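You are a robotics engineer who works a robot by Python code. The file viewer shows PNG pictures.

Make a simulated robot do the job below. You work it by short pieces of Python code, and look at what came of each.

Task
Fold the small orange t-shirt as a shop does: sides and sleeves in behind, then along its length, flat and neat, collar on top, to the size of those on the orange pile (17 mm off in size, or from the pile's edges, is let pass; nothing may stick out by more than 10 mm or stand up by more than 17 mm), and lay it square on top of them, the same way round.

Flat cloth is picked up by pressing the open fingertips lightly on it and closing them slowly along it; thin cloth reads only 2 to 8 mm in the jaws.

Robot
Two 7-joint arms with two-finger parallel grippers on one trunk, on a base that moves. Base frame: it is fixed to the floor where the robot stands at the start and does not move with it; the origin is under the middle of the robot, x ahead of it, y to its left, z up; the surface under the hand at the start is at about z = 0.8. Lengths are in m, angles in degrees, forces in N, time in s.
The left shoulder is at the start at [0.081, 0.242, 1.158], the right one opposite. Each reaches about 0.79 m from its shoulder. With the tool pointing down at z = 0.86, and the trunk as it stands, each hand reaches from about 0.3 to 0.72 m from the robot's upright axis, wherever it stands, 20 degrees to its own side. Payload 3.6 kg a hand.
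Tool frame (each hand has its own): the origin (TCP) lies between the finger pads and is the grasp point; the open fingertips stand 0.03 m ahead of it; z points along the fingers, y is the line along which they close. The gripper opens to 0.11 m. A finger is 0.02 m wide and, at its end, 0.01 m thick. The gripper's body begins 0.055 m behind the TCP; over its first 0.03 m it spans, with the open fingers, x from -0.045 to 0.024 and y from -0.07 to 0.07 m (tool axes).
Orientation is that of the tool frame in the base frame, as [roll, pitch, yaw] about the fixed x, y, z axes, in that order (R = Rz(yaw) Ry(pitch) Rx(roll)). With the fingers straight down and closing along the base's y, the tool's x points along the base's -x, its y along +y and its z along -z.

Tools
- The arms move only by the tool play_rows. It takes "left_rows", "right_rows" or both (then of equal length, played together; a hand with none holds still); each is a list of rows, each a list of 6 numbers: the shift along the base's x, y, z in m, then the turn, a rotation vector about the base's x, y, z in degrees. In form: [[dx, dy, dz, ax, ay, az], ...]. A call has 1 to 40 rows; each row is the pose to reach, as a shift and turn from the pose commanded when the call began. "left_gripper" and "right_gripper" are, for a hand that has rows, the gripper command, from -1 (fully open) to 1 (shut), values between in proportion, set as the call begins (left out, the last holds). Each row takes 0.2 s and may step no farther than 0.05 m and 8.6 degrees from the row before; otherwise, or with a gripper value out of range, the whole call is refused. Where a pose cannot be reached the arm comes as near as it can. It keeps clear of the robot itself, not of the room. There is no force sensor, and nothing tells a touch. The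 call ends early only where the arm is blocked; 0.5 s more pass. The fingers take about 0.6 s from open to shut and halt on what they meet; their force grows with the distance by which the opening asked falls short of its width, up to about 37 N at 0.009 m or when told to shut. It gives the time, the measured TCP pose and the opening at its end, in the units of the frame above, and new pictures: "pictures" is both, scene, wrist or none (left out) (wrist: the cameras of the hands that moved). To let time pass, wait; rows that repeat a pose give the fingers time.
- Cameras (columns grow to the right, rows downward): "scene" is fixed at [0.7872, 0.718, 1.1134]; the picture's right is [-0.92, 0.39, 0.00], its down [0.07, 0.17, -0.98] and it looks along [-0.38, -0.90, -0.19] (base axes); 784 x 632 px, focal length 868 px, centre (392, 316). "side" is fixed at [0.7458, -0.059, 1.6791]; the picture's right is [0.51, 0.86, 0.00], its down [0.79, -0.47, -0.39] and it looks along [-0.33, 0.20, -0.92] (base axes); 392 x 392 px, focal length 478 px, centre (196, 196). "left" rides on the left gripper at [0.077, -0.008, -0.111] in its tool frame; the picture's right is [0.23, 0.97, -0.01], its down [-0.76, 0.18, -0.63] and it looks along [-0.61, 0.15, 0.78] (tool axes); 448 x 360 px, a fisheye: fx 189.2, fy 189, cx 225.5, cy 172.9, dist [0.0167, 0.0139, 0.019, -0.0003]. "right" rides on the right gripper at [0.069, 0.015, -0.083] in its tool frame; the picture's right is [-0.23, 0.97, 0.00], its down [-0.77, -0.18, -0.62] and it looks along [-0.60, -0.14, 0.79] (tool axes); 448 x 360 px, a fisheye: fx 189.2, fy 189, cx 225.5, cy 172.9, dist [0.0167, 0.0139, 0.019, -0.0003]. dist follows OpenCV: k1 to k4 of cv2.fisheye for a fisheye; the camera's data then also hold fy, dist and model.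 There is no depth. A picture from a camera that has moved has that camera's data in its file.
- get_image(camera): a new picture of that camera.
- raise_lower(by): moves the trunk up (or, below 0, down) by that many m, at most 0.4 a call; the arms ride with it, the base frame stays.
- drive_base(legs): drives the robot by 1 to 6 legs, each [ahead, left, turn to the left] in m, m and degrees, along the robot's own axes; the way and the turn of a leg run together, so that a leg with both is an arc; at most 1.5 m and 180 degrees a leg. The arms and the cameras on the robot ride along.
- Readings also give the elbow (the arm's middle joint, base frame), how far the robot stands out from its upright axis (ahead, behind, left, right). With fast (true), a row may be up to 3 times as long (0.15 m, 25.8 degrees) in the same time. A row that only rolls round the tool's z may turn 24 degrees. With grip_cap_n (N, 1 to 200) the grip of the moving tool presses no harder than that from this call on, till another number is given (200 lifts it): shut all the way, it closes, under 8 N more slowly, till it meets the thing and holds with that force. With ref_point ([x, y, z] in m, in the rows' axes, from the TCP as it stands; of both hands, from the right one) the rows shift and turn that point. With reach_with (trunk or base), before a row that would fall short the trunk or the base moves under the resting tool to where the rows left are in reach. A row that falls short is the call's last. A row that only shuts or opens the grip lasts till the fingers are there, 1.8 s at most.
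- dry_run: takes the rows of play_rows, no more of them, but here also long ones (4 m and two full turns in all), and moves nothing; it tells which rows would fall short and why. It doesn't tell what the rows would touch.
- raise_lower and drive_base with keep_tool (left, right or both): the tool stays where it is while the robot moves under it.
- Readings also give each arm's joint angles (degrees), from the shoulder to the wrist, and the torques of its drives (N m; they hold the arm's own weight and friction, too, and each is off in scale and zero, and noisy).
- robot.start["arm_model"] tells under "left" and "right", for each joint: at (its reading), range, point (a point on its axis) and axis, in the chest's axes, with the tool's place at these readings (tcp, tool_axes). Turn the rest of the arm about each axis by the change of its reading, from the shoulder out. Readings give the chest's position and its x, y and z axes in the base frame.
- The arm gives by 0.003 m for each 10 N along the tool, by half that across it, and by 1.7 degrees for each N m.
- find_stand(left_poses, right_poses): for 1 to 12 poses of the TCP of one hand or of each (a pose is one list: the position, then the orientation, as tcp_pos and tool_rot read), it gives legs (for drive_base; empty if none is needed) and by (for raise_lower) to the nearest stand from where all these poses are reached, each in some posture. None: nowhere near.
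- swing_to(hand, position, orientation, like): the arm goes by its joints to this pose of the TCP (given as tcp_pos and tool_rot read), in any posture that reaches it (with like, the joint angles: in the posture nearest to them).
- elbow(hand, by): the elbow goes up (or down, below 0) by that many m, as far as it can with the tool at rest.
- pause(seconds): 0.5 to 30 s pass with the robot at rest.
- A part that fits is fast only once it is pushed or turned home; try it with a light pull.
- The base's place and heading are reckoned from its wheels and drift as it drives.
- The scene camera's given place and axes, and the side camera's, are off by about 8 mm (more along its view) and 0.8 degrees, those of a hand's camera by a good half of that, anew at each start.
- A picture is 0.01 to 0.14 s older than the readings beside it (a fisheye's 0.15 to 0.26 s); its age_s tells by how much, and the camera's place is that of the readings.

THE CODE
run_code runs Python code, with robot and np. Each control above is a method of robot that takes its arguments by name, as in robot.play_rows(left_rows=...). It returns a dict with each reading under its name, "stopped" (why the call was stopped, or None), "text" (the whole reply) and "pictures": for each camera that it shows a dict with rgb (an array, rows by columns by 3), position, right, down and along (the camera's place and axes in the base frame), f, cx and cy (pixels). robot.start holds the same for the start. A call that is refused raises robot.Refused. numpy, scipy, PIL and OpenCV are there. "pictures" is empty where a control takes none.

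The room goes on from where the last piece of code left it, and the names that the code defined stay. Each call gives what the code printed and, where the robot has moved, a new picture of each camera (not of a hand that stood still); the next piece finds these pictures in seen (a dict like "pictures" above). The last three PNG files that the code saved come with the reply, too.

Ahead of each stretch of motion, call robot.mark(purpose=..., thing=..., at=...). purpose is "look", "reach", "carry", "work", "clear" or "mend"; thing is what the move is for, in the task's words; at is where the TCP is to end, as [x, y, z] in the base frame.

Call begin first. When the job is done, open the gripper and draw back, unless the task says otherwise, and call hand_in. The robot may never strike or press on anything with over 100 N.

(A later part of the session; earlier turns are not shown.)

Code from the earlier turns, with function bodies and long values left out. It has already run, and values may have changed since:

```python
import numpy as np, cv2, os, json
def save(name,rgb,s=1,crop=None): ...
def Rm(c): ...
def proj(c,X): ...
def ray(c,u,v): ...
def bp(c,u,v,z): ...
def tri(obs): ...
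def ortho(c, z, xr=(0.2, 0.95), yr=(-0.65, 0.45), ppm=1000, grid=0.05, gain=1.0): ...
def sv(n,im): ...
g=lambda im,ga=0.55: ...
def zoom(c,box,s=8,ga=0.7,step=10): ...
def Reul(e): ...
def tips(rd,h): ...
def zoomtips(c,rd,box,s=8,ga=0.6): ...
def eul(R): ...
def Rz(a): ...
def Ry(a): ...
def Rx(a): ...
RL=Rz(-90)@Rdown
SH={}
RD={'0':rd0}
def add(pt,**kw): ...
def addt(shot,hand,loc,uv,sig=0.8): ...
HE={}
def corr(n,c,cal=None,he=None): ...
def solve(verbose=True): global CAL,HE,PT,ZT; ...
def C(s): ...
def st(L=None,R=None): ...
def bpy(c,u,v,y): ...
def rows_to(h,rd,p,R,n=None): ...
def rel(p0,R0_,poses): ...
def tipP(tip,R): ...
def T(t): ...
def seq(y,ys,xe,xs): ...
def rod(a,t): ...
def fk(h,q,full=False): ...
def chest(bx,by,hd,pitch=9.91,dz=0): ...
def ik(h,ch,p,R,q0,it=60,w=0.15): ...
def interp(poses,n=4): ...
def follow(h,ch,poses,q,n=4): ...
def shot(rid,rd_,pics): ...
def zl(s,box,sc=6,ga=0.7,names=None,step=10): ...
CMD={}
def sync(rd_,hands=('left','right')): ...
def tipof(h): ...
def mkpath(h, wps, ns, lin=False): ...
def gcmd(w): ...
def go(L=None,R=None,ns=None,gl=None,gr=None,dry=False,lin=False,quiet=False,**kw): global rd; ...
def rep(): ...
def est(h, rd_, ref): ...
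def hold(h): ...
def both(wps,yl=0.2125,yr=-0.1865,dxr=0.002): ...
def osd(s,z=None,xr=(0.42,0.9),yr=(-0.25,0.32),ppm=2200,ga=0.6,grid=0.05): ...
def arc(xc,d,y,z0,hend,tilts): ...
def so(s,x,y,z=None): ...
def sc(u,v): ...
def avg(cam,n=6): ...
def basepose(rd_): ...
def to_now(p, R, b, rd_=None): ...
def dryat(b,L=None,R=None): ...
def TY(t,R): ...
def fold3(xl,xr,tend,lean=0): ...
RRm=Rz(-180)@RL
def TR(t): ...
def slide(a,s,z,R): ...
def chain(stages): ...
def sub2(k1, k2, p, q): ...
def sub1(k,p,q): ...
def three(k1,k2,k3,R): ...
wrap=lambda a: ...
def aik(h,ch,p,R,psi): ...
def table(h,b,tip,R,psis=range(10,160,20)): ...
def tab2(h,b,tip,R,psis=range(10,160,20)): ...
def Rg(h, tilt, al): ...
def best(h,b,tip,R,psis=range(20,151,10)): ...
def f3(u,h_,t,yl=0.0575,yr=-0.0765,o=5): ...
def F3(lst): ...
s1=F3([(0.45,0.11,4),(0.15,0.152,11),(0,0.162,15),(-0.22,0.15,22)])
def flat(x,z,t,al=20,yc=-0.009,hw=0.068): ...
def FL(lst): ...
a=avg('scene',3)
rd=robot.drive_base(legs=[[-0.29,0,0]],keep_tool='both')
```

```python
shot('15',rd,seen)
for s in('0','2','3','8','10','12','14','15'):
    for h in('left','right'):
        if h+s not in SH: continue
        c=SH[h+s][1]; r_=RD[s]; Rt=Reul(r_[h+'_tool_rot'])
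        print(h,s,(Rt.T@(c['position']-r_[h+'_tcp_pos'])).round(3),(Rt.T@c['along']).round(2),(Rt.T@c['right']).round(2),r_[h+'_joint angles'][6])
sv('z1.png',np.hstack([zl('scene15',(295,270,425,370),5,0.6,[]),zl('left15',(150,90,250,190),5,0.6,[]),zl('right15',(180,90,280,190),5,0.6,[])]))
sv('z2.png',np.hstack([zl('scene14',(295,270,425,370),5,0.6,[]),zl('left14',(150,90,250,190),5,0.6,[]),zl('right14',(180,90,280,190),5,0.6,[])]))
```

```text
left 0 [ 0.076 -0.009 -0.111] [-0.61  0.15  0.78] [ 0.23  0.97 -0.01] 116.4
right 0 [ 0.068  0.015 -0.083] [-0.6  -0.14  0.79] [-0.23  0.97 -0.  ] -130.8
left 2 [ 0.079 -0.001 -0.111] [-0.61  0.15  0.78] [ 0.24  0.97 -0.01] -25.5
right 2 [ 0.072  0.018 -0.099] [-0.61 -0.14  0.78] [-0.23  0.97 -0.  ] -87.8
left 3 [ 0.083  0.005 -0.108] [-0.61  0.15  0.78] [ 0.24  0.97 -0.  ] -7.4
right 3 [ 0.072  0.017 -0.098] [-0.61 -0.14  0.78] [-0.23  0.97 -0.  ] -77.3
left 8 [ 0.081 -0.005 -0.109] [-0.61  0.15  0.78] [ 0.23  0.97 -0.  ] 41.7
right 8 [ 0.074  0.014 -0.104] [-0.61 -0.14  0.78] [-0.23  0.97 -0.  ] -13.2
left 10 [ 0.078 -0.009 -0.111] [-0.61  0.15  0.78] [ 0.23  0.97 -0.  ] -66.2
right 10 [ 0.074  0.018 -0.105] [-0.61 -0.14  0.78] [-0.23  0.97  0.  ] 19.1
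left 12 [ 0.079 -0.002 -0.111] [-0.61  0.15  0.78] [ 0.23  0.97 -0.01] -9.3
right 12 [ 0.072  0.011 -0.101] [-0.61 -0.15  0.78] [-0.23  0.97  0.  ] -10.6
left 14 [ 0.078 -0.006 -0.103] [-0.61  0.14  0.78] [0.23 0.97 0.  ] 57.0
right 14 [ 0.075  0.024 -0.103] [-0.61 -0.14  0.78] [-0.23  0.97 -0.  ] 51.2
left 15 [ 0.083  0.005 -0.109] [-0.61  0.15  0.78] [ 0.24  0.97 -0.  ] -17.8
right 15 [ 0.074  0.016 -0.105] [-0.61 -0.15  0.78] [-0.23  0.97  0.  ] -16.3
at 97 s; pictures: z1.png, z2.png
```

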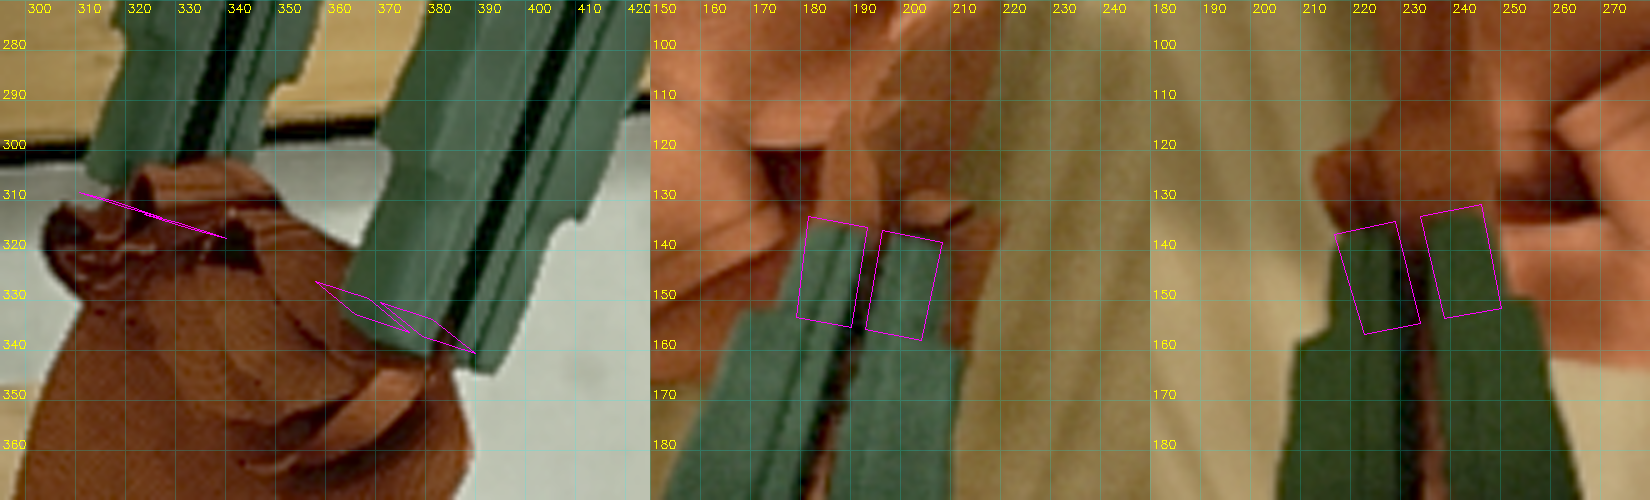

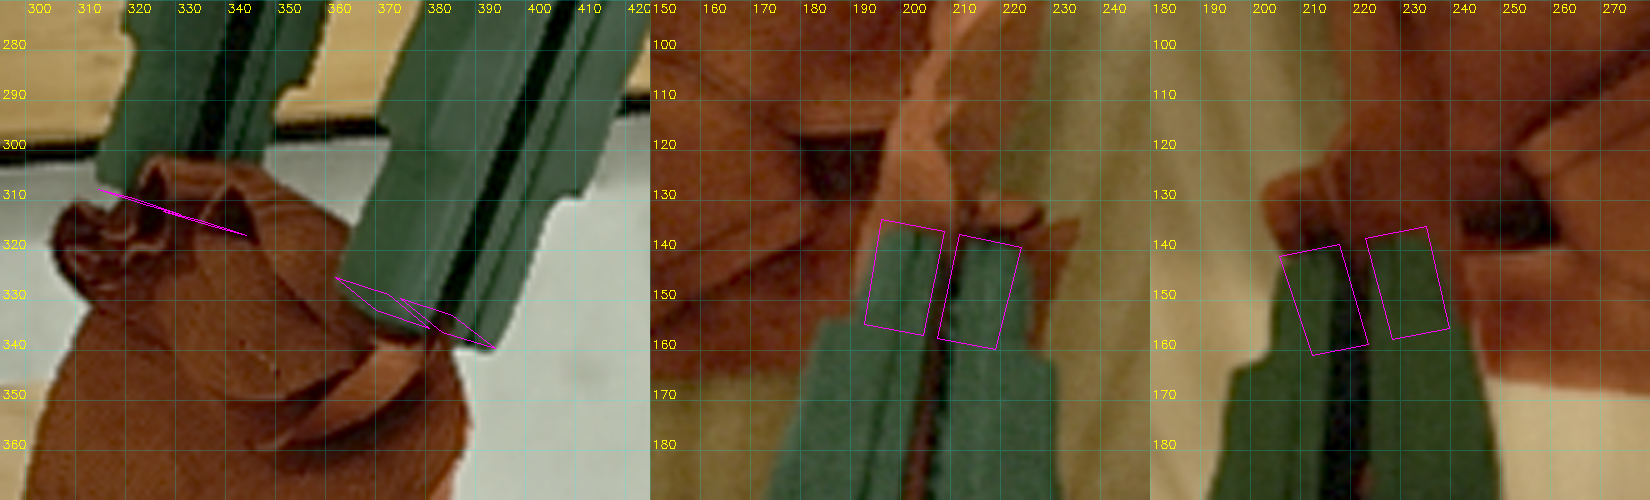

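```python
sync(rd)
OFF={'left':np.array([0.004,0,0.004]),'right':np.array([0.002,0,-0.002])}
def f4(x,h_,t,yl=0.0565,yr=-0.0765,o=5,dxl=0,dxr=0):
    return (np.array([x+dxl,yl,0.8045+h_])+OFF['left'],Ry(-t)@Rx(-o)@RL),(np.array([x+dxr,yr,0.8045+h_])+OFF['right'],Ry(-t)@Rx(o)@RRm)
def F4(lst,**k): z=[f4(*a,**k) for a in lst]; return [a for a,b in z],[b for a,b in z]
robot.mark(purpose='work',thing='small orange t-shirt',at=[0.375,0.057,0.865])
go(*F4([(0.462,0.102,31),(0.41,0.056,39),(0.394,0.036,42)]),[6,5,3])
```

```text
t 100.1 chest [-0.1005, -0.0025, 1.1611] []
left tip [0.3976 0.0563 0.8445] dev mm [-0.3 -0.3  0.1] rot [0.1 0.2 0.1] w 0.0024 q [  55.   22.  -65.  108.   45. -101.    7.] tq [8.6, -0.82, 8.41, 4.27, -0.6, -0.27, 0.06] el [0.14 0.34 0.96]
right tip [ 0.3959 -0.0762  0.8392] dev mm [-0.2  0.3  0.6] rot [-0.1 -0.2 -0.1] w 0.004 q [ 64.  29. -77. 110.  48. -95.  15.] tq [11.63, -0.35, 7.79, 1.76, -0.45, -0.11, -0.09] el [ 0.16 -0.37  0.99]
at 100 s; pictures: scene, right, left, side
```

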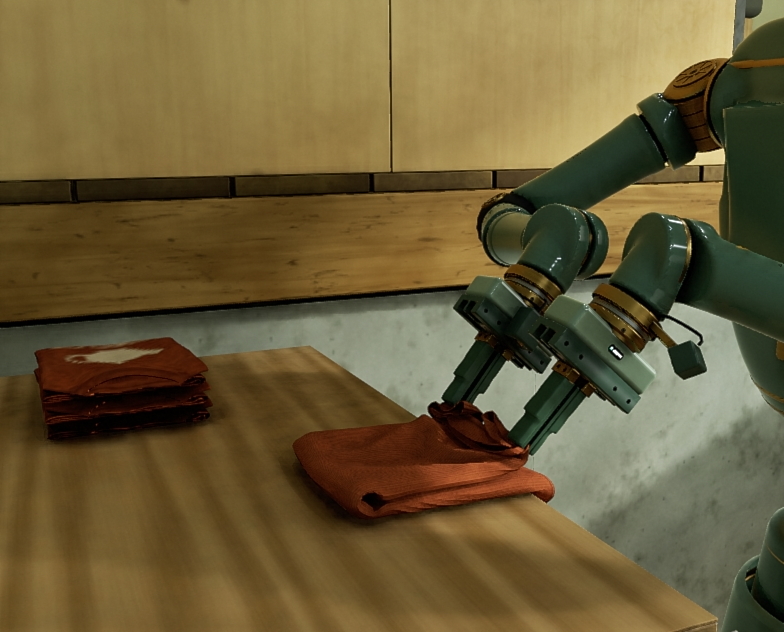

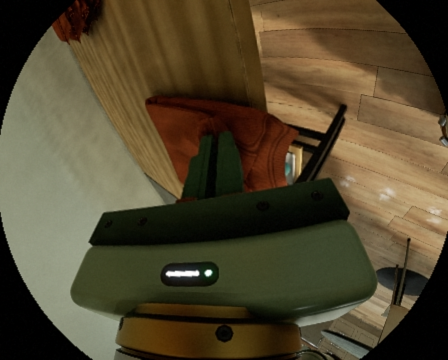

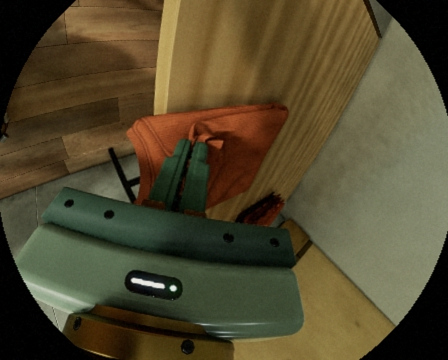

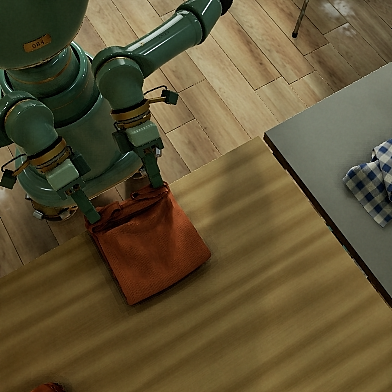

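```python
shot('16',rd,seen)
sv('z1.png',osd('side16',z=0.822,xr=(0.32,0.62),yr=(-0.14,0.13),grid=0.02,ppm=3500,ga=0.5))
sv('z2.png',zoom(avg('scene',3),(280,380,570,530),5,0.45,50))
sv('z3.png',np.hstack([zoom(avg('right',3),(130,80,320,210),4,0.45,50),zoom(avg('left',3),(110,90,300,220),4,0.5,50)]))
```

```text
at 100 s; pictures: z1.png, z2.png, z3.png
```

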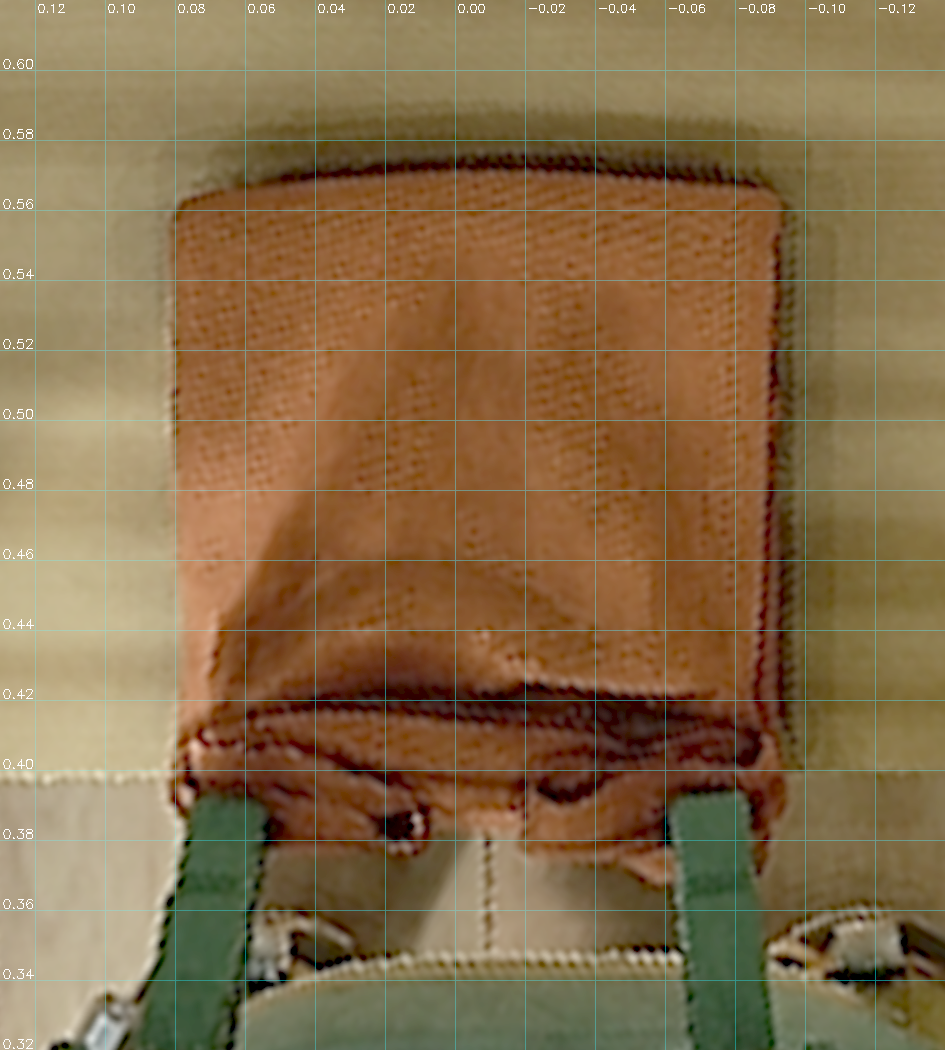

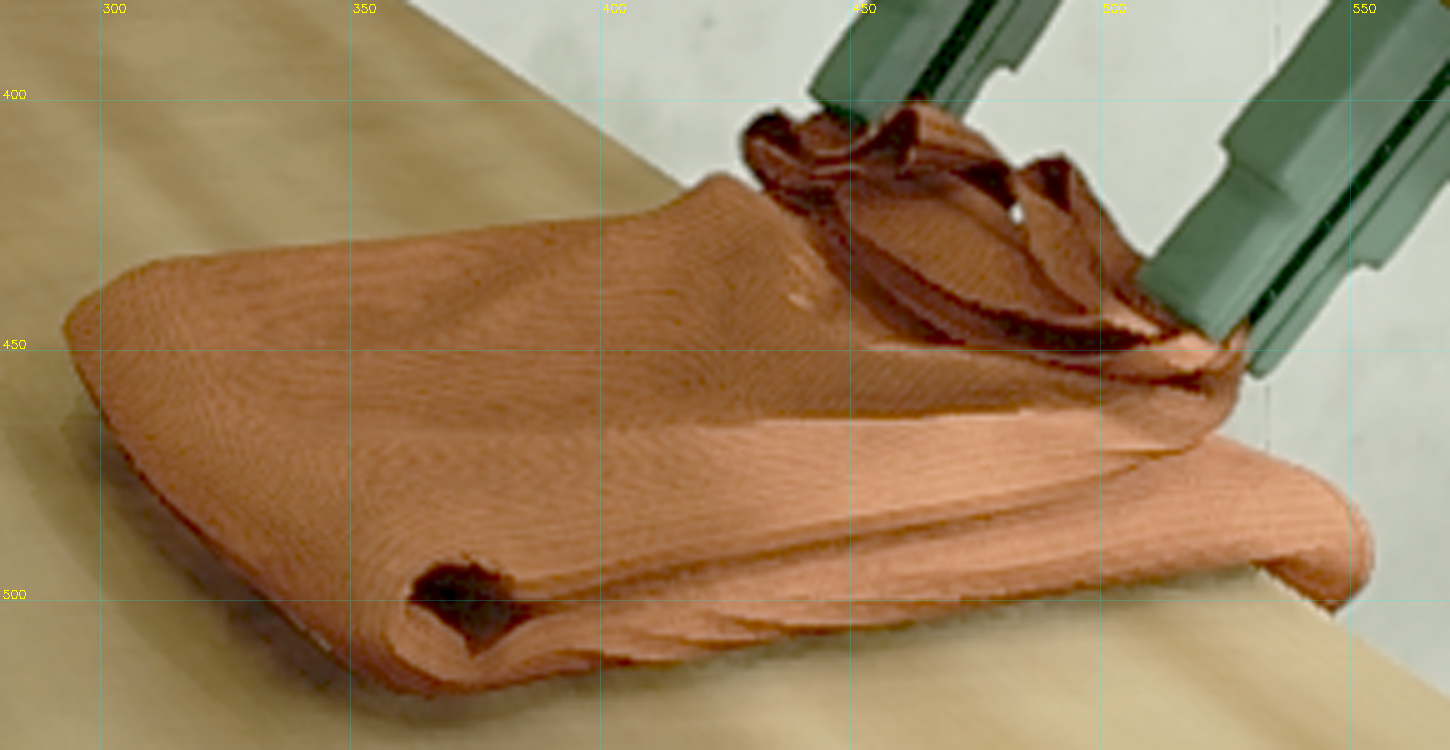

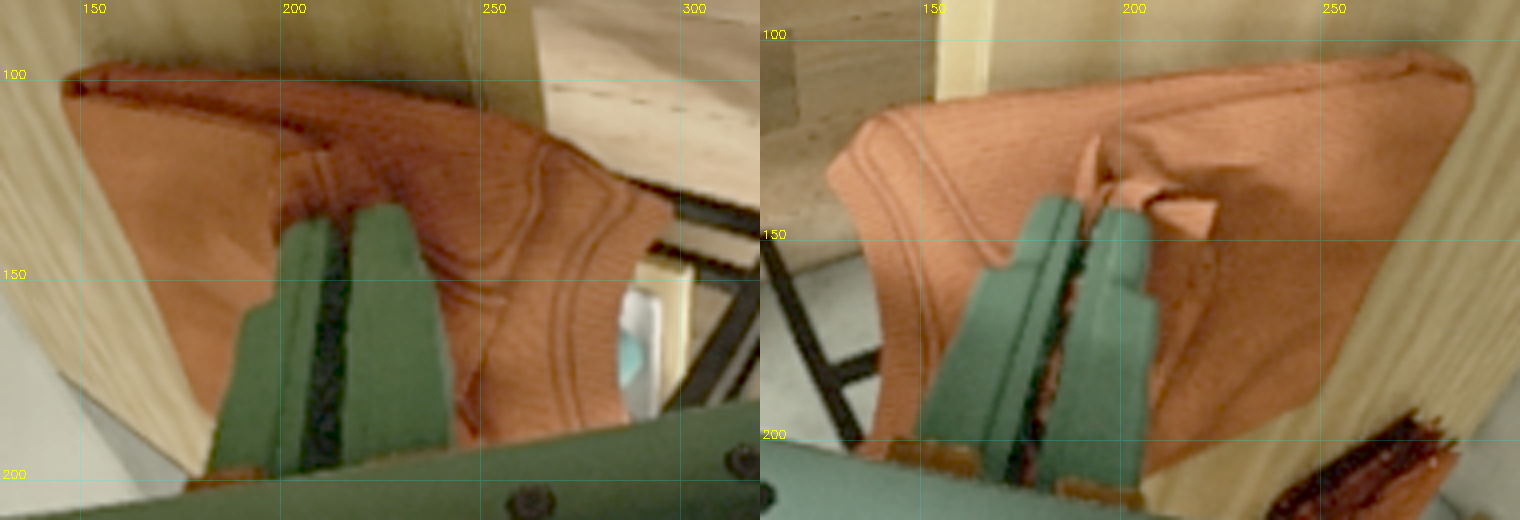

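```python
go(*F4([(0.380,0.032,44)],yl=0.0555,yr=-0.078),[3],quiet=True)
s1_=robot.get_image(camera='side')['pictures']['side']; SH['side17']=('side',s1_,'17'); RD['17']=rd
sv('z1.png',osd('side17',z=0.822,xr=(0.32,0.62),yr=(-0.14,0.13),grid=0.02,ppm=3000,ga=0.5))
robot.mark(purpose='clear',thing='small orange t-shirt',at=[0.29,0.057,0.88])
Lw,Rw=F4([(0.372,0.04,45),(0.35,0.052,48),(0.315,0.062,52)],yl=0.0555,yr=-0.078)
go(Lw,Rw,[3,3,3],gl=0.045,gr=0.045)
```

```text
t 103.9 chest [-0.1002, -0.0025, 1.1608] []
left tip [0.3183 0.0555 0.8707] dev mm [-0.6  0.2  0.2] rot [-0.2  0.1 -0.2] w 0.045 q [  46.   25.  -70.  127.   32. -114.   18.] tq [6.78, -1.09, 7.15, 4.5, -0.7, -0.46, 0.03] el [0.1  0.35 0.93]
right tip [ 0.3165 -0.0783  0.8652] dev mm [-0.5 -0.3  0.6] rot [-0.1 -0.2  0. ] w 0.0446 q [  56.   32.  -81.  130.   36. -112.   29.] tq [8.71, -0.23, 6.6, 2.39, -0.57, -0.32, -0.15] el [ 0.12 -0.38  0.97]
at 104 s; pictures: scene, right, left, side, z1.png
```

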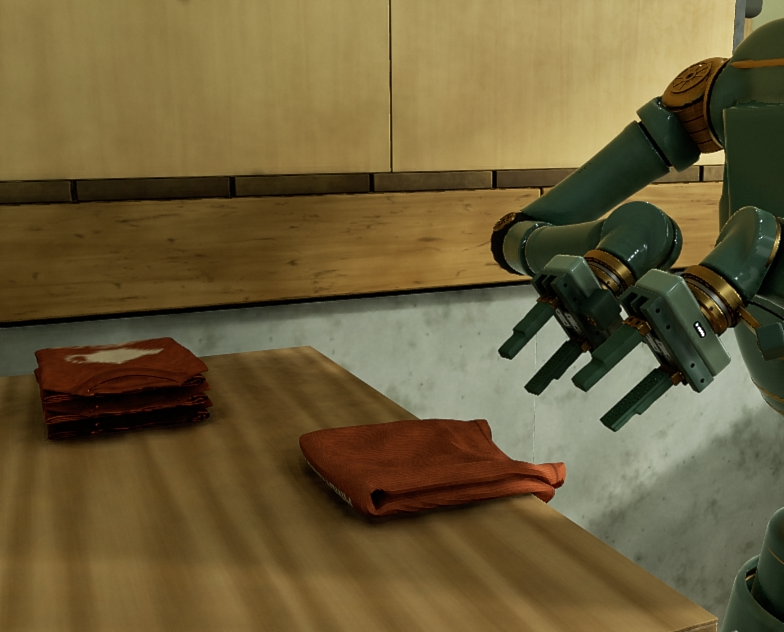

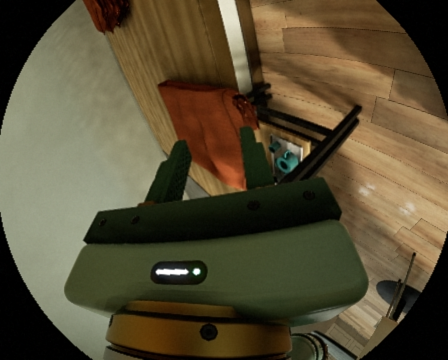

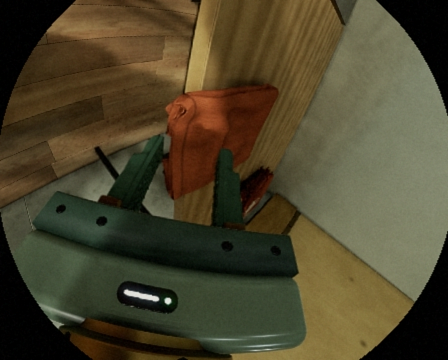

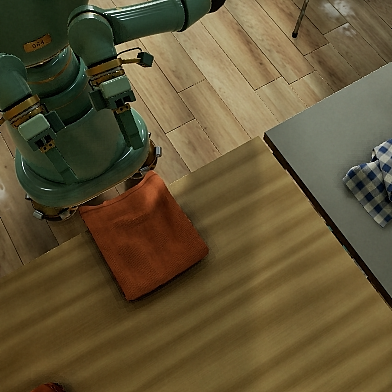

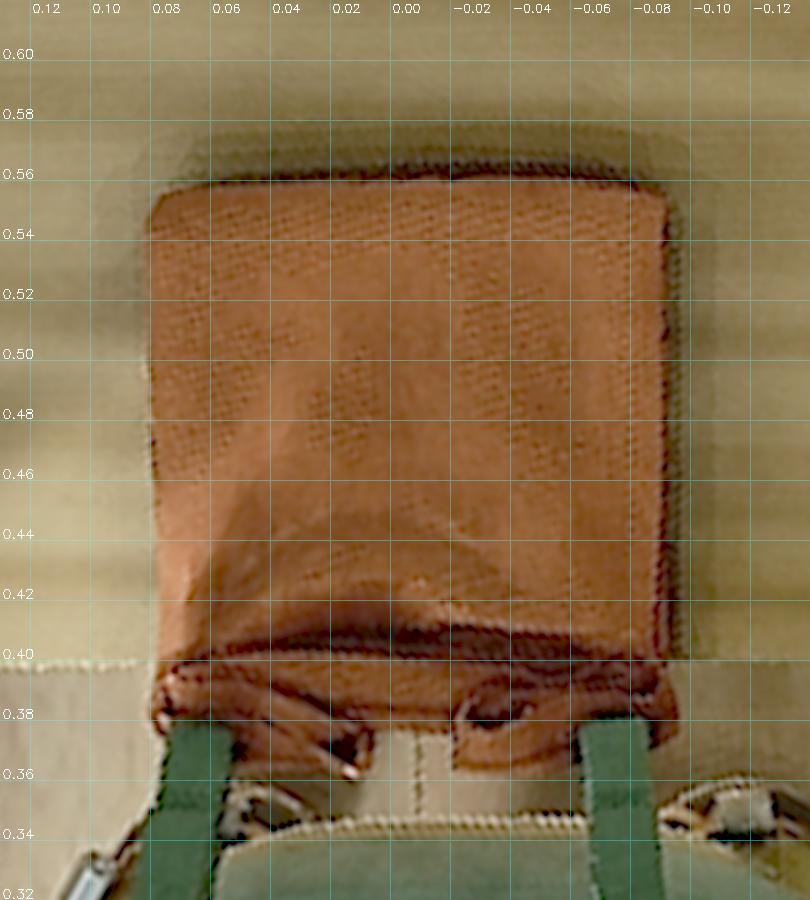

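```python
shot('18',rd,{k:avg(k,4) for k in('scene','side','left','right')})
sv('z1.png',osd('side18',z=0.822,xr=(0.32,0.62),yr=(-0.14,0.13),grid=0.02,ppm=3500,ga=0.5))
sv('z2.png',zoom(SH['scene18'][1],(285,400,585,530),5,0.45,25))
sv('z3.png',np.hstack([zoom(SH['right18'][1],(150,70,290,210),6,0.45,20),zoom(SH['left18'][1],(145,70,285,210),6,0.5,20)]))
```

```text
at 104 s; pictures: z1.png, z2.png, z3.png
```

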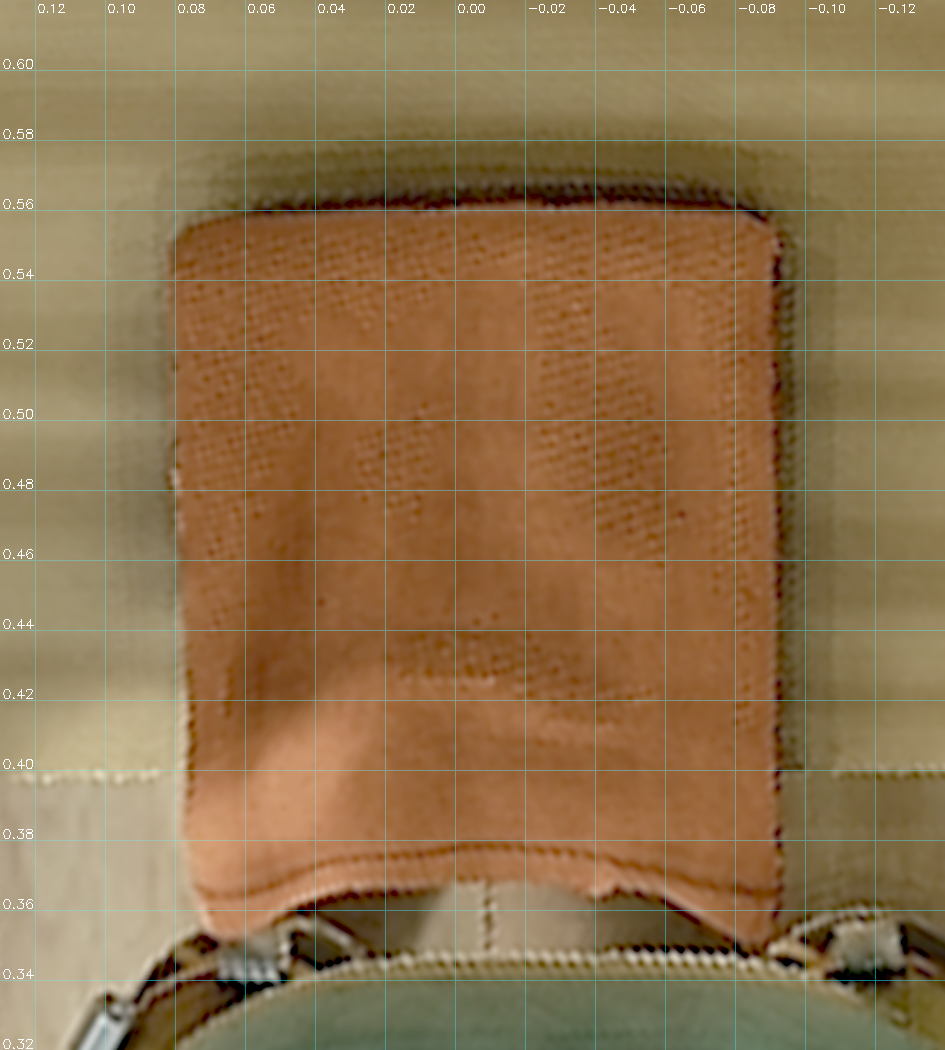

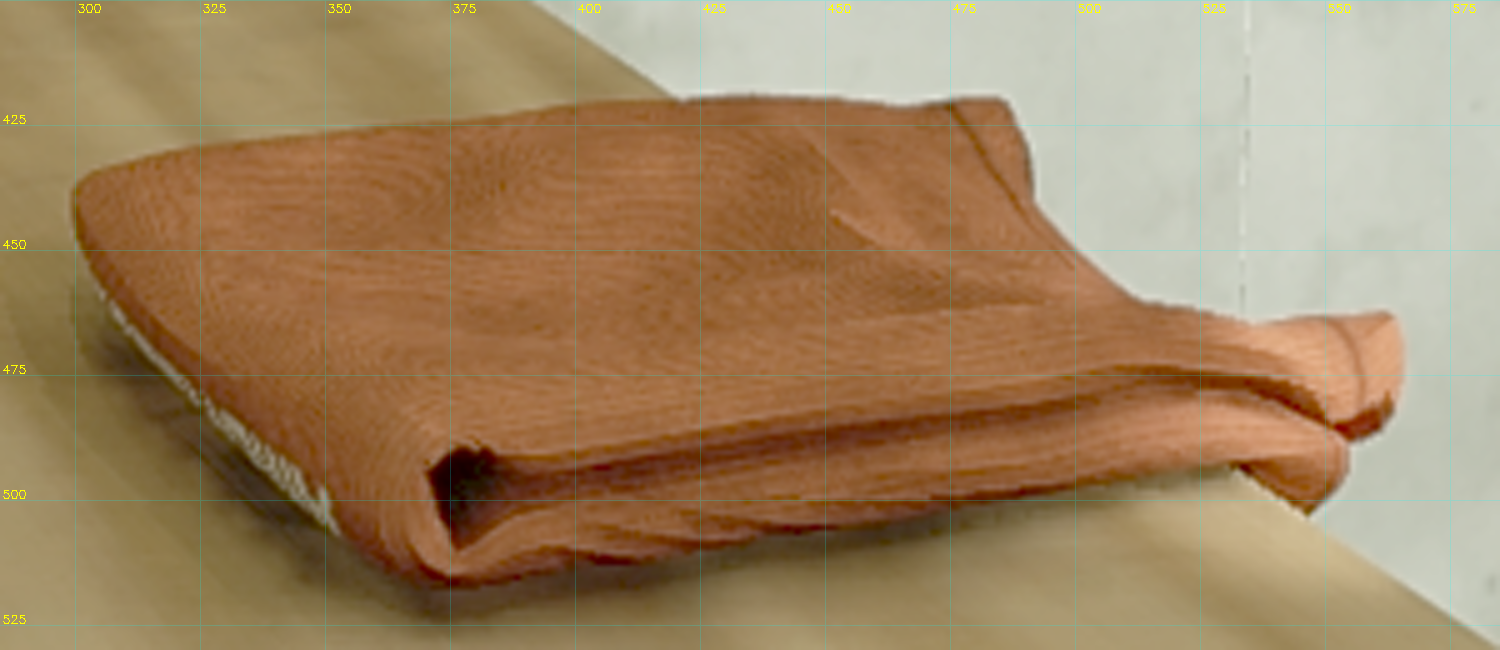

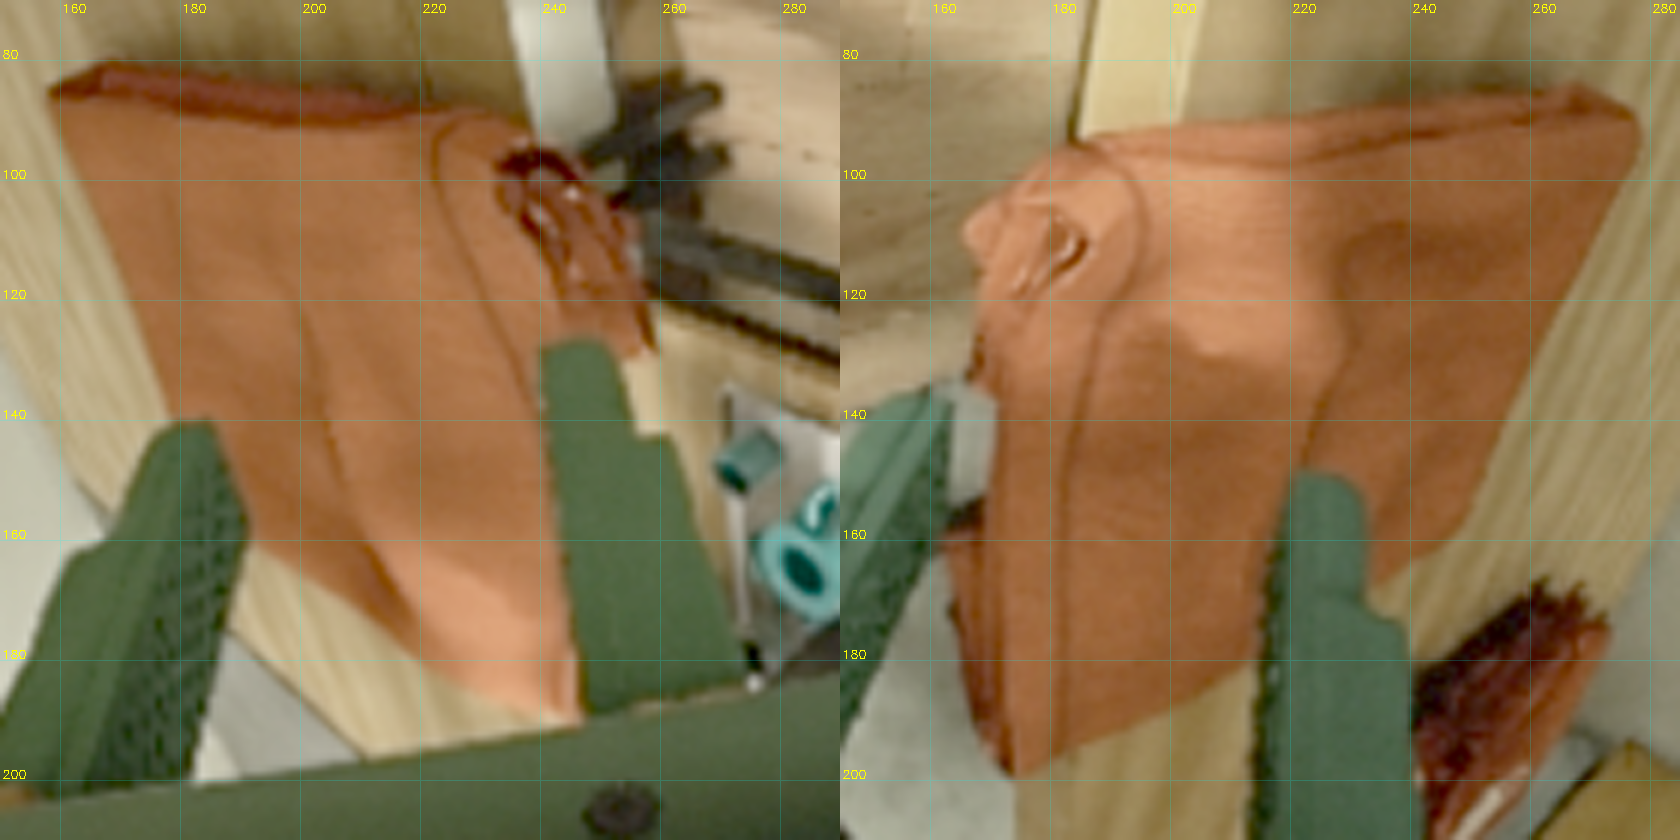

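```python
HE[('16','left')]=HE[('18','left')]=-OFF['left']; HE[('16','right')]=HE[('18','right')]=-OFF['right']
def s18(u,v): return (C('scene18'),285+u/5,400+v/5)
for n,o in{'colB':[(C('left16'),127,133.7),(C('left18'),165.5,108)],
 'colA':[(C('right16'),298.7,131),(C('left18'),162,158)],
 'colA2':[(C('right16'),298.7,131),(C('right18'),256.5,108)],
 'shB':[(C('left16'),139,119),(C('scene16'),554.5,494)],
 'shA':[(C('right16'),266,115),(C('scene15'),472,427.5)],
 'hemB':[s18(1393,315),so('side18',0.352,0.062,0.822)],
 'hemA':[s18(1005,102),so('side18',0.349,-0.086,0.822)],
 'loopB':[s18(470,490),(C('left18'),267,87)],
 }.items():
    X,e=tri(o); print(n,X.round(4),e)
for u,v in((470,390),(450,585),(900,380),(900,520)): print(bpy(C('scene18'),285+u/5,400+v/5,0.072).round(4))
for u,v in((150,160),(450,120),(750,97)): print('far',bpy(C('scene18'),285+u/5,400+v/5,-0.085).round(4))
```

```text
colB [0.3573 0.0451 0.7753] [array([-0.2, -0.8]), array([0.2, 0.6])]
colA [ 0.3615 -0.049   0.7613] [array([-2.9,  0.5]), array([-1.9,  0.4])]
colA2 [ 0.349  -0.0652  0.7826] [array([-0.2,  0.2]), array([ 0.1, -0.2])]
shB [0.3637 0.0708 0.7959] [array([-0.7, -0.8]), array([-0.7, -0.7])]
shA [ 0.3639 -0.0915  0.8097] [array([1.3, 0.8]), array([-1. , -0.3])]
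hemB [0.3498 0.0628 0.8197] [array([-1.1,  0.6]), array([-0.1, -0.6])]
hemA [ 0.3475 -0.0863  0.817 ] [array([ 0.7, -0.2]), array([0.1, 0.4])]
loopB [0.535  0.0708 0.8187] [array([1.2, 2.5]), array([0.9, 0.9])]
[0.5362 0.072  0.8393]
[0.5403 0.072  0.8054]
[0.4559 0.072  0.8281]
[0.4557 0.072  0.8021]
far [ 0.542  -0.085   0.8313]
far [ 0.4778 -0.085   0.8309]
far [ 0.41   -0.085   0.8267]
at 104 s; pictures: none, as the robot has not moved
```

```python
AL,AR=24,17
def f5(x,z,t,k=1.0,yl=0.053,yr=-0.078,back=0):
    RL_=Ry(-t)@Rx(-(5+(AL-5)*k))@RL; RR_=Ry(-t)@Rx(5-(AR+5)*k)@RRm
    return (np.array([x,yl,z])+OFF['left']-back*RL_[:,2],RL_),(np.array([x,yr,z])+OFF['right']-back*RR_[:,2],RR_)
def F5(lst): z=[f5(*a[:3],**(a[3] if len(a)>3 else {})) for a in lst]; return [a for a,b in z],[b for a,b in z]
pre=F5([(0.305,0.835,70,dict(k=0.55,yl=0.066,yr=-0.07)),(0.384,0.802,87,dict(back=0.062))])
ins=F5([(0.384,0.802,87),(0.383,0.81,87)])
go(pre[0]+ins[0],pre[1]+ins[1],[4,4,4,2],dry=True)
```

```text
every row is in reach
at 104 s; pictures: scene, side
```

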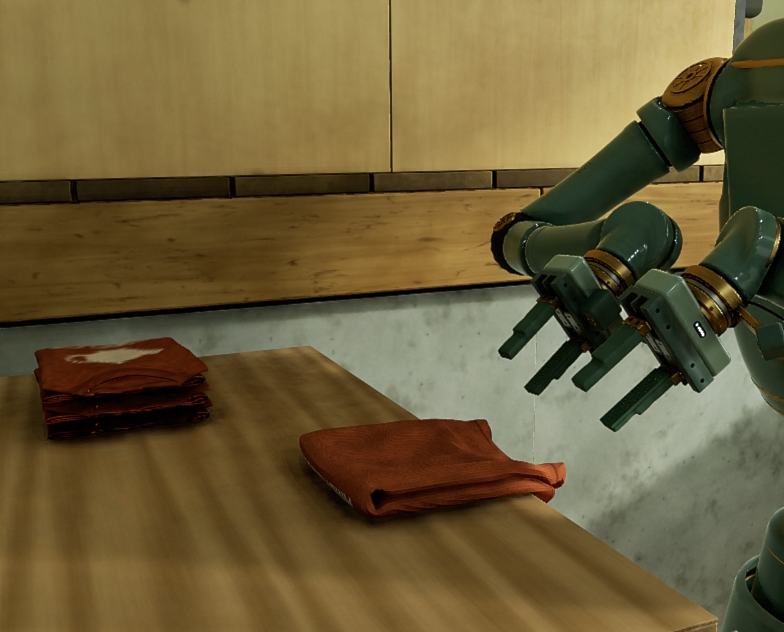

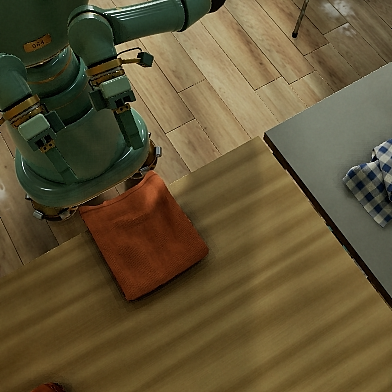

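```python
HW=0.0655
def pk(c,psi,t,off=None,hw=None,back=0):
    off=off or OFF; hw=hw or HW; Z=Rz(psi); out=[]
    for h,sg,al,Rb in(('left',1,AL,RL),('right',-1,AR,RRm)):
        R_=Z@Ry(-t)@Rx(-al)@Rb
        out.append((np.array(c,float)+Z@[0,sg*hw,0]+off[h]-back*R_[:,2],R_))
    return out
def PK(lst,**k): z=[pk(*a,**k) for a in lst]; return [a for a,b in z],[b for a,b in z]
yc=-0.0125
lift=[([0.553-0.17*np.cos(np.radians(a_)),yc,0.812+0.17*np.sin(np.radians(a_))],0,87-a_) for a_ in(20,45,70)]+[([0.51,yc,1.08],0,5)]
b2=tuple(basepose(rd))
for b3 in[(0.19,-0.12,-8),(0.19,-0.10,-10),(0.185,-0.13,-8)]:
    lay=[([0.74,-0.27,1.09],37,-8),([0.705,-0.40,1.07],92,-27),([0.705,-0.42,1.035],92,-30),([0.703,-0.36,0.995],92,-40),([0.70,-0.278,0.885],92,-55),([0.69,-0.22,0.93],92,-55)]
    print(b3,chain([(b2,*pre),(b2,*ins),(b2,*PK(lift)),(b3,*PK(lay))]))
```

```text
(0.19, -0.12, -8) right hand would fall short: row 8, 9 (row 8: the arm is stretched; short by 0.042 m and 5.0 degrees; another posture of the arm reaches the last pose; with reach_with the robot looks for a place from which the rows are in reach)
(0.19, -0.1, -10) left hand would fall short: row 10 (row 10: the arm would meet the other arm; short by 0.011 m and 3.0 degrees; another posture of the arm reaches the last pose; with reach_with the robot looks for a place from which the rows are in reach)
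right hand would fall short: row 8, 9 (row 8: the arm is stretched; short by 0.042 m and 5.0 degrees; another posture of the arm reaches the last pose; with reach_with the robot looks for a place from which the rows are in reach)
(0.185, -0.13, -8) right hand would fall short: row 8, 9 (row 8: the arm is stretched; short by 0.042 m and 5.0 degrees; another posture of the arm reaches the last pose; with reach_with the robot looks for a place from which the rows are in reach)
at 104 s; pictures: scene, side
```

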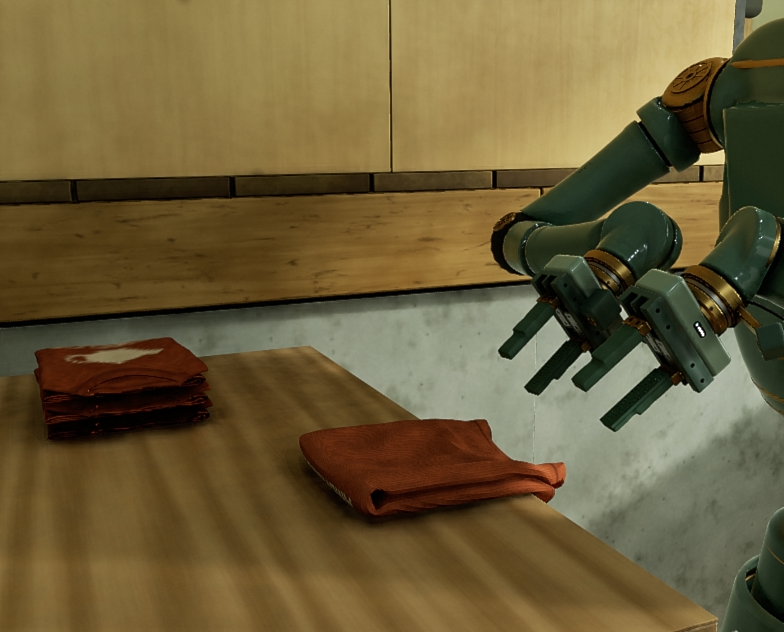

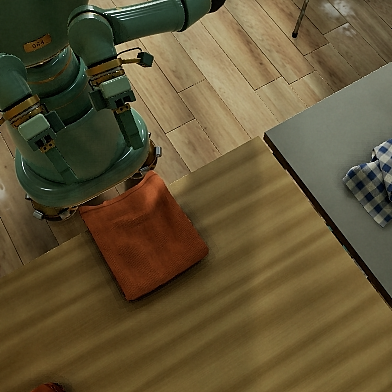

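```python
lift=[([0.553-0.17*np.cos(np.radians(a_)),yc,0.812+0.17*np.sin(np.radians(a_))],0,87-a_) for a_ in(20,45)]+[([0.465,yc,0.99],0,18),([0.45,yc,1.08],0,3)]
b3=(0.19,-0.12,-8)
print(chain([(b2,*pre),(b2,*ins),(b2,*PK(lift)),(b3,*PK(lay))]))
robot.mark(purpose='reach',thing='small orange t-shirt',at=[0.36,0.065,0.815])
go(*pre,[5,5],gl=0.085,gr=0.085)
```

```text
left hand would fall short: row 10 (row 10: the arm would meet the other arm; short by 0.033 m and 10.0 degrees; another posture of the arm reaches the last pose; with reach_with the robot looks for a place from which the rows are in reach)
right hand would fall short: row 12 (row 12: the arm would meet the other arm; short by 0.057 m and 8.0 degrees; another posture of the arm reaches the last pose; with reach_with the robot looks for a place from which the rows are in reach)
t 106.4 chest [-0.1007, -0.0022, 1.1615] []
left tip [0.3311 0.078  0.8099] dev mm [-0.4 -0.3  0.9] rot [-0.1 -0.   0.2] w 0.085 q [ 46.  40. -96. 107. -47. -68.  44.] tq [6.27, 1.58, 7.11, 4.77, -0.73, -0.82, 0.1] el [0.07 0.42 0.95]
right tip [ 0.3268 -0.0599  0.804 ] dev mm [0.1 0.  0.9] rot [ 0.2 -0.  -0. ] w 0.0846 q [  42.   11.  -92.   90.   -6. -129.   57.] tq [7.32, -3.59, 5.37, 2.7, -0.84, -0.6, 0.0] el [ 0.08 -0.27  0.89]
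at 106 s; pictures: scene, right, left, side
```

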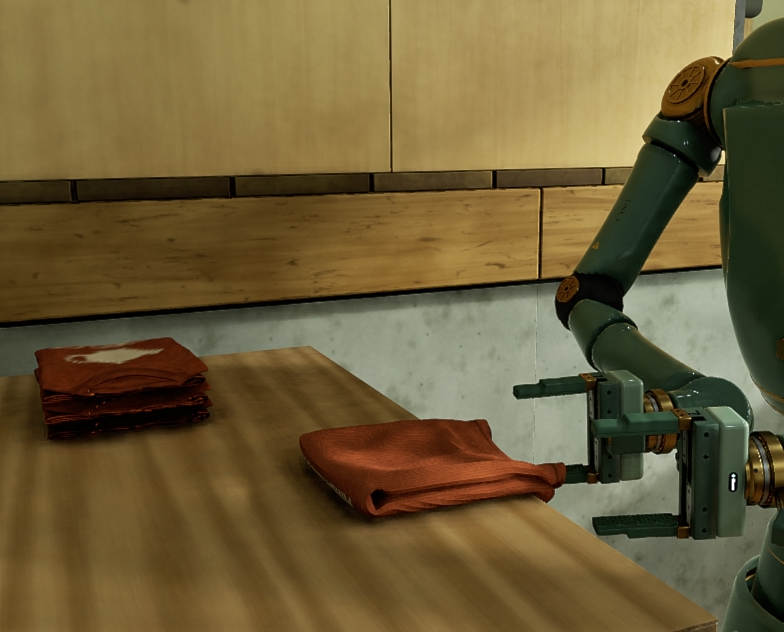

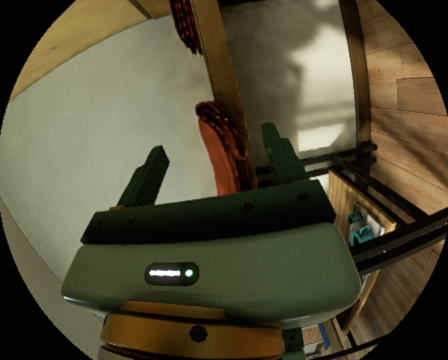

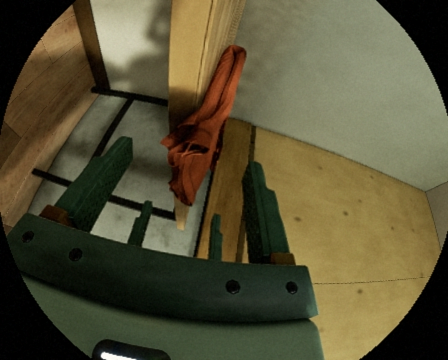

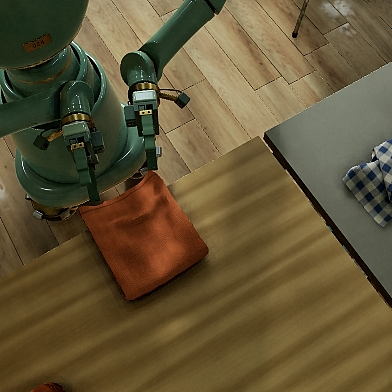

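```python
def dens(lst,ns):
    out=[]
    for (c0,p0,t0),(c1,p1,t1),n in zip(lst,lst[1:],ns):
        for i in range(1,n+1):
            s=i/n; out.append((np.array(c0)*(1-s)+np.array(c1)*s,p0*(1-s)+p1*s,t0*(1-s)+t1*s))
    return out
def ride(c,psi,bA,bB):
    M=Rz(bB[2]-bA[2]); return M@(np.array(c)-[bA[0],bA[1],0])+[bB[0],bB[1],0],psi+bB[2]-bA[2]
import re
def trial(al,ar,b3,lay,ns,top=([0.45,yc,1.08],0,3)):
    global AL,AR
    o=(AL,AR); AL,AR=al,ar
    c,ps=ride(top[0],top[1],b2,b3)
    t=chain([(b2,*F5([(0.384,0.802,87)])),(b2,*PK(dens([([0.383,yc,0.81],0,87)]+lift[:3]+[top],[1,2,2,1]))),(b3,*PK(dens([(c,ps,top[2])]+lay,ns)))])
    AL,AR=o
    return ' || '.join(re.sub(r'; with reach_with.*','',l)[:150] for l in t.split('\n'))
lay=[([0.74,-0.25,1.09],40,-8),([0.705,-0.36,1.08],92,-24),([0.705,-0.42,1.035],92,-30),([0.703,-0.36,0.995],92,-40),([0.70,-0.278,0.885],92,-55),([0.69,-0.22,0.93],92,-55)]
for al,ar in((24,17),(20,15),(15,12),(30,18)):
    for b3 in[(0.19,-0.12,-8),(0.19,-0.12,-3)]:
        print(al,ar,b3,trial(al,ar,b3,lay,[6,8,3,3,4,2]))
```

```text
24 17 (0.19, -0.12, -8) right hand would fall short: row 26 (row 26: the arm would meet the other arm; short by 0.018 m and 2.0 degrees; another posture of the arm reaches th
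24 17 (0.19, -0.12, -3) right hand would fall short: row 26, 27 (row 26: the arm would meet the other arm; short by 0.009 m and 1.0 degrees; another posture of the arm reache
20 15 (0.19, -0.12, -8) left hand would fall short: row 21 (row 21: the arm would meet the other arm; short by 0.014 m and 4.0 degrees; another posture of the arm reaches the || right hand would fall short: row 21 (row 21: the arm would meet the other arm; short by 0.004 m and 3.0 degrees; another posture of the arm reaches th
20 15 (0.19, -0.12, -3) every row is in reach
15 12 (0.19, -0.12, -8) left hand would fall short: row 21, 33 (row 21: the arm would meet the other arm; short by 0.012 m and 4.0 degrees; another posture of the arm reaches || right hand would fall short: row 21 (row 21: the arm would meet the other arm; short by 0.005 m and 4.0 degrees; another posture of the arm reaches th
15 12 (0.19, -0.12, -3) right hand would fall short: row 23 (row 23: the arm would meet the other arm; short by 0.012 m and 1.0 degrees; another posture of the arm reaches th
30 18 (0.19, -0.12, -8) left hand would fall short: row 23 (row 23: the arm would meet the other arm; short by 0.014 m and 1.0 degrees; another posture of the arm reaches the || right hand would fall short: row 26 (row 26: the arm would meet the other arm; short by 0.025 m and 3.0 degrees; another posture of the arm reaches th
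30 18 (0.19, -0.12, -3) right hand would fall short: row 26 (row 26: the arm would meet the other arm; short by 0.02 m and 3.0 degrees; another posture of the arm reaches the
at 106 s; pictures: scene, side
```

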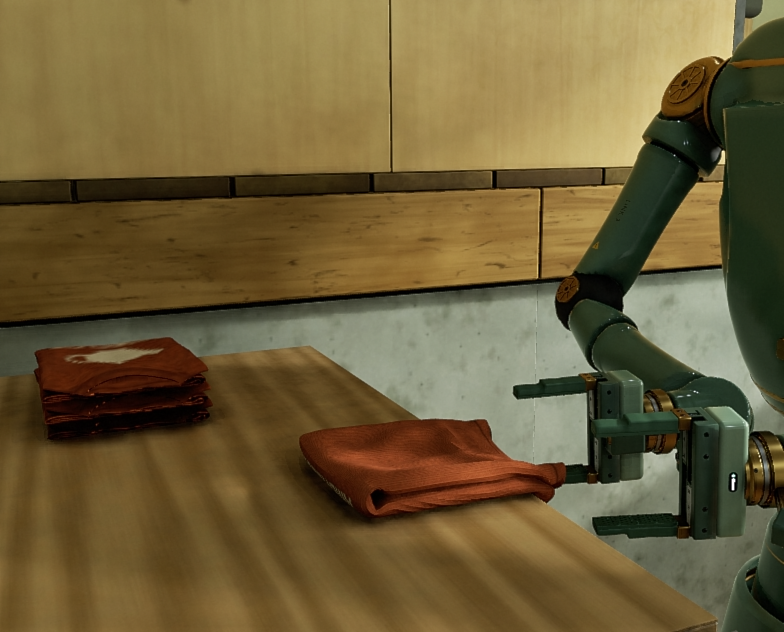

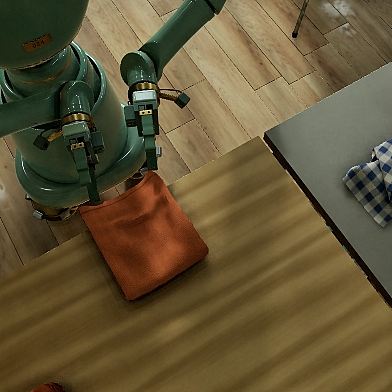

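```python
DT=10
def pk(c,psi,t,off=None,hw=None,back=0):
    off=off or OFF; hw=hw or HW; Z=Rz(psi); out=[]; dl=DT*np.clip(psi/60,0,1)
    for h,sg,al,Rb in(('left',1,AL,RL),('right',-1,AR,RRm)):
        R_=Z@Ry(-(t-sg*dl))@Rx(-al)@Rb
        out.append((np.array(c,float)+Z@[0,sg*hw,0]+off[h]-back*R_[:,2],R_))
    return out
def lay_(t0,t1): return [([0.74,-0.25,1.09],40,-8),([0.705,-0.36,1.08],92,-t0+4),([0.705,-0.42,1.035],92,-t0),([0.703,-0.36,0.995],92,-(t0+t1)/2),([0.70,-0.278,0.885],92,-t1),([0.69,-0.22,0.93],92,-t1)]
for DT in(8,12):
  for al,ar in((24,17),(20,15)):
    for b3 in[(0.19,-0.12,-6),(0.19,-0.09,-4)]:
      for t0,t1 in((22,58),(30,66)):
        print(DT,al,ar,b3,t0,t1,trial(al,ar,b3,lay_(t0,t1),[6,8,3,3,4,2]))
```

```text
8 24 17 (0.19, -0.12, -6) 22 58 left hand would fall short: row 10, 11, 12, 13, 14, 15, 16, 17, 18, 19, 20, 21, 22, 23, 24, 25 (row 10: the arm would meet the other arm; short by 0.0
8 24 17 (0.19, -0.12, -6) 30 66 left hand would fall short: row 10, 11, 12, 13, 14, 15, 16, 17, 18, 19, 20, 21, 22, 23, 24, 25 (row 10: the arm would meet the other arm; short by 0.0
8 24 17 (0.19, -0.09, -4) 22 58 left hand would fall short: row 9, 10, 11, 12, 13, 14, 15, 16, 17, 18, 19, 20, 21, 22, 23, 24, 25 (row 9: the arm would meet the other arm; short by 0
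8 24 17 (0.19, -0.09, -4) 30 66 left hand would fall short: row 9, 10, 11, 12, 13, 14, 15, 16, 17, 18, 19, 20, 21, 22, 23, 24, 25 (row 9: the arm would meet the other arm; short by 0
8 20 15 (0.19, -0.12, -6) 22 58 every row is in reach
8 20 15 (0.19, -0.12, -6) 30 66 every row is in reach
8 20 15 (0.19, -0.09, -4) 22 58 left hand would fall short: row 24 (row 24: joint 2 at its end (1 is at the shoulder); short by 0.011 m and 1.0 degrees; another posture of the arm re
8 20 15 (0.19, -0.09, -4) 30 66 every row is in reach
12 24 17 (0.19, -0.12, -6) 22 58 left hand would fall short: row 10, 11, 12, 13, 14, 15, 16, 17, 18, 19, 20, 21, 22, 23, 24, 25 (row 10: the arm would meet the other arm; short by 0.0
12 24 17 (0.19, -0.12, -6) 30 66 left hand would fall short: row 10, 11, 12, 13, 14, 15, 16, 17, 18, 19, 20, 21, 22, 23, 24, 25 (row 10: the arm would meet the other arm; short by 0.0
12 24 17 (0.19, -0.09, -4) 22 58 left hand would fall short: row 9, 10, 11, 12, 13, 14, 15, 16, 17, 18, 19, 20, 21, 22, 23, 24, 25 (row 9: the arm would meet the other arm; short by 0
12 24 17 (0.19, -0.09, -4) 30 66 left hand would fall short: row 9, 10, 11, 12, 13, 14, 15, 16, 17, 18, 19, 20, 21, 22, 23, 24, 25 (row 9: the arm would meet the other arm; short by 0
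12 20 15 (0.19, -0.12, -6) 22 58 every row is in reach
12 20 15 (0.19, -0.12, -6) 30 66 every row is in reach
12 20 15 (0.19, -0.09, -4) 22 58 every row is in reach
12 20 15 (0.19, -0.09, -4) 30 66 every row is in reach
at 106 s; pictures: scene, side
```

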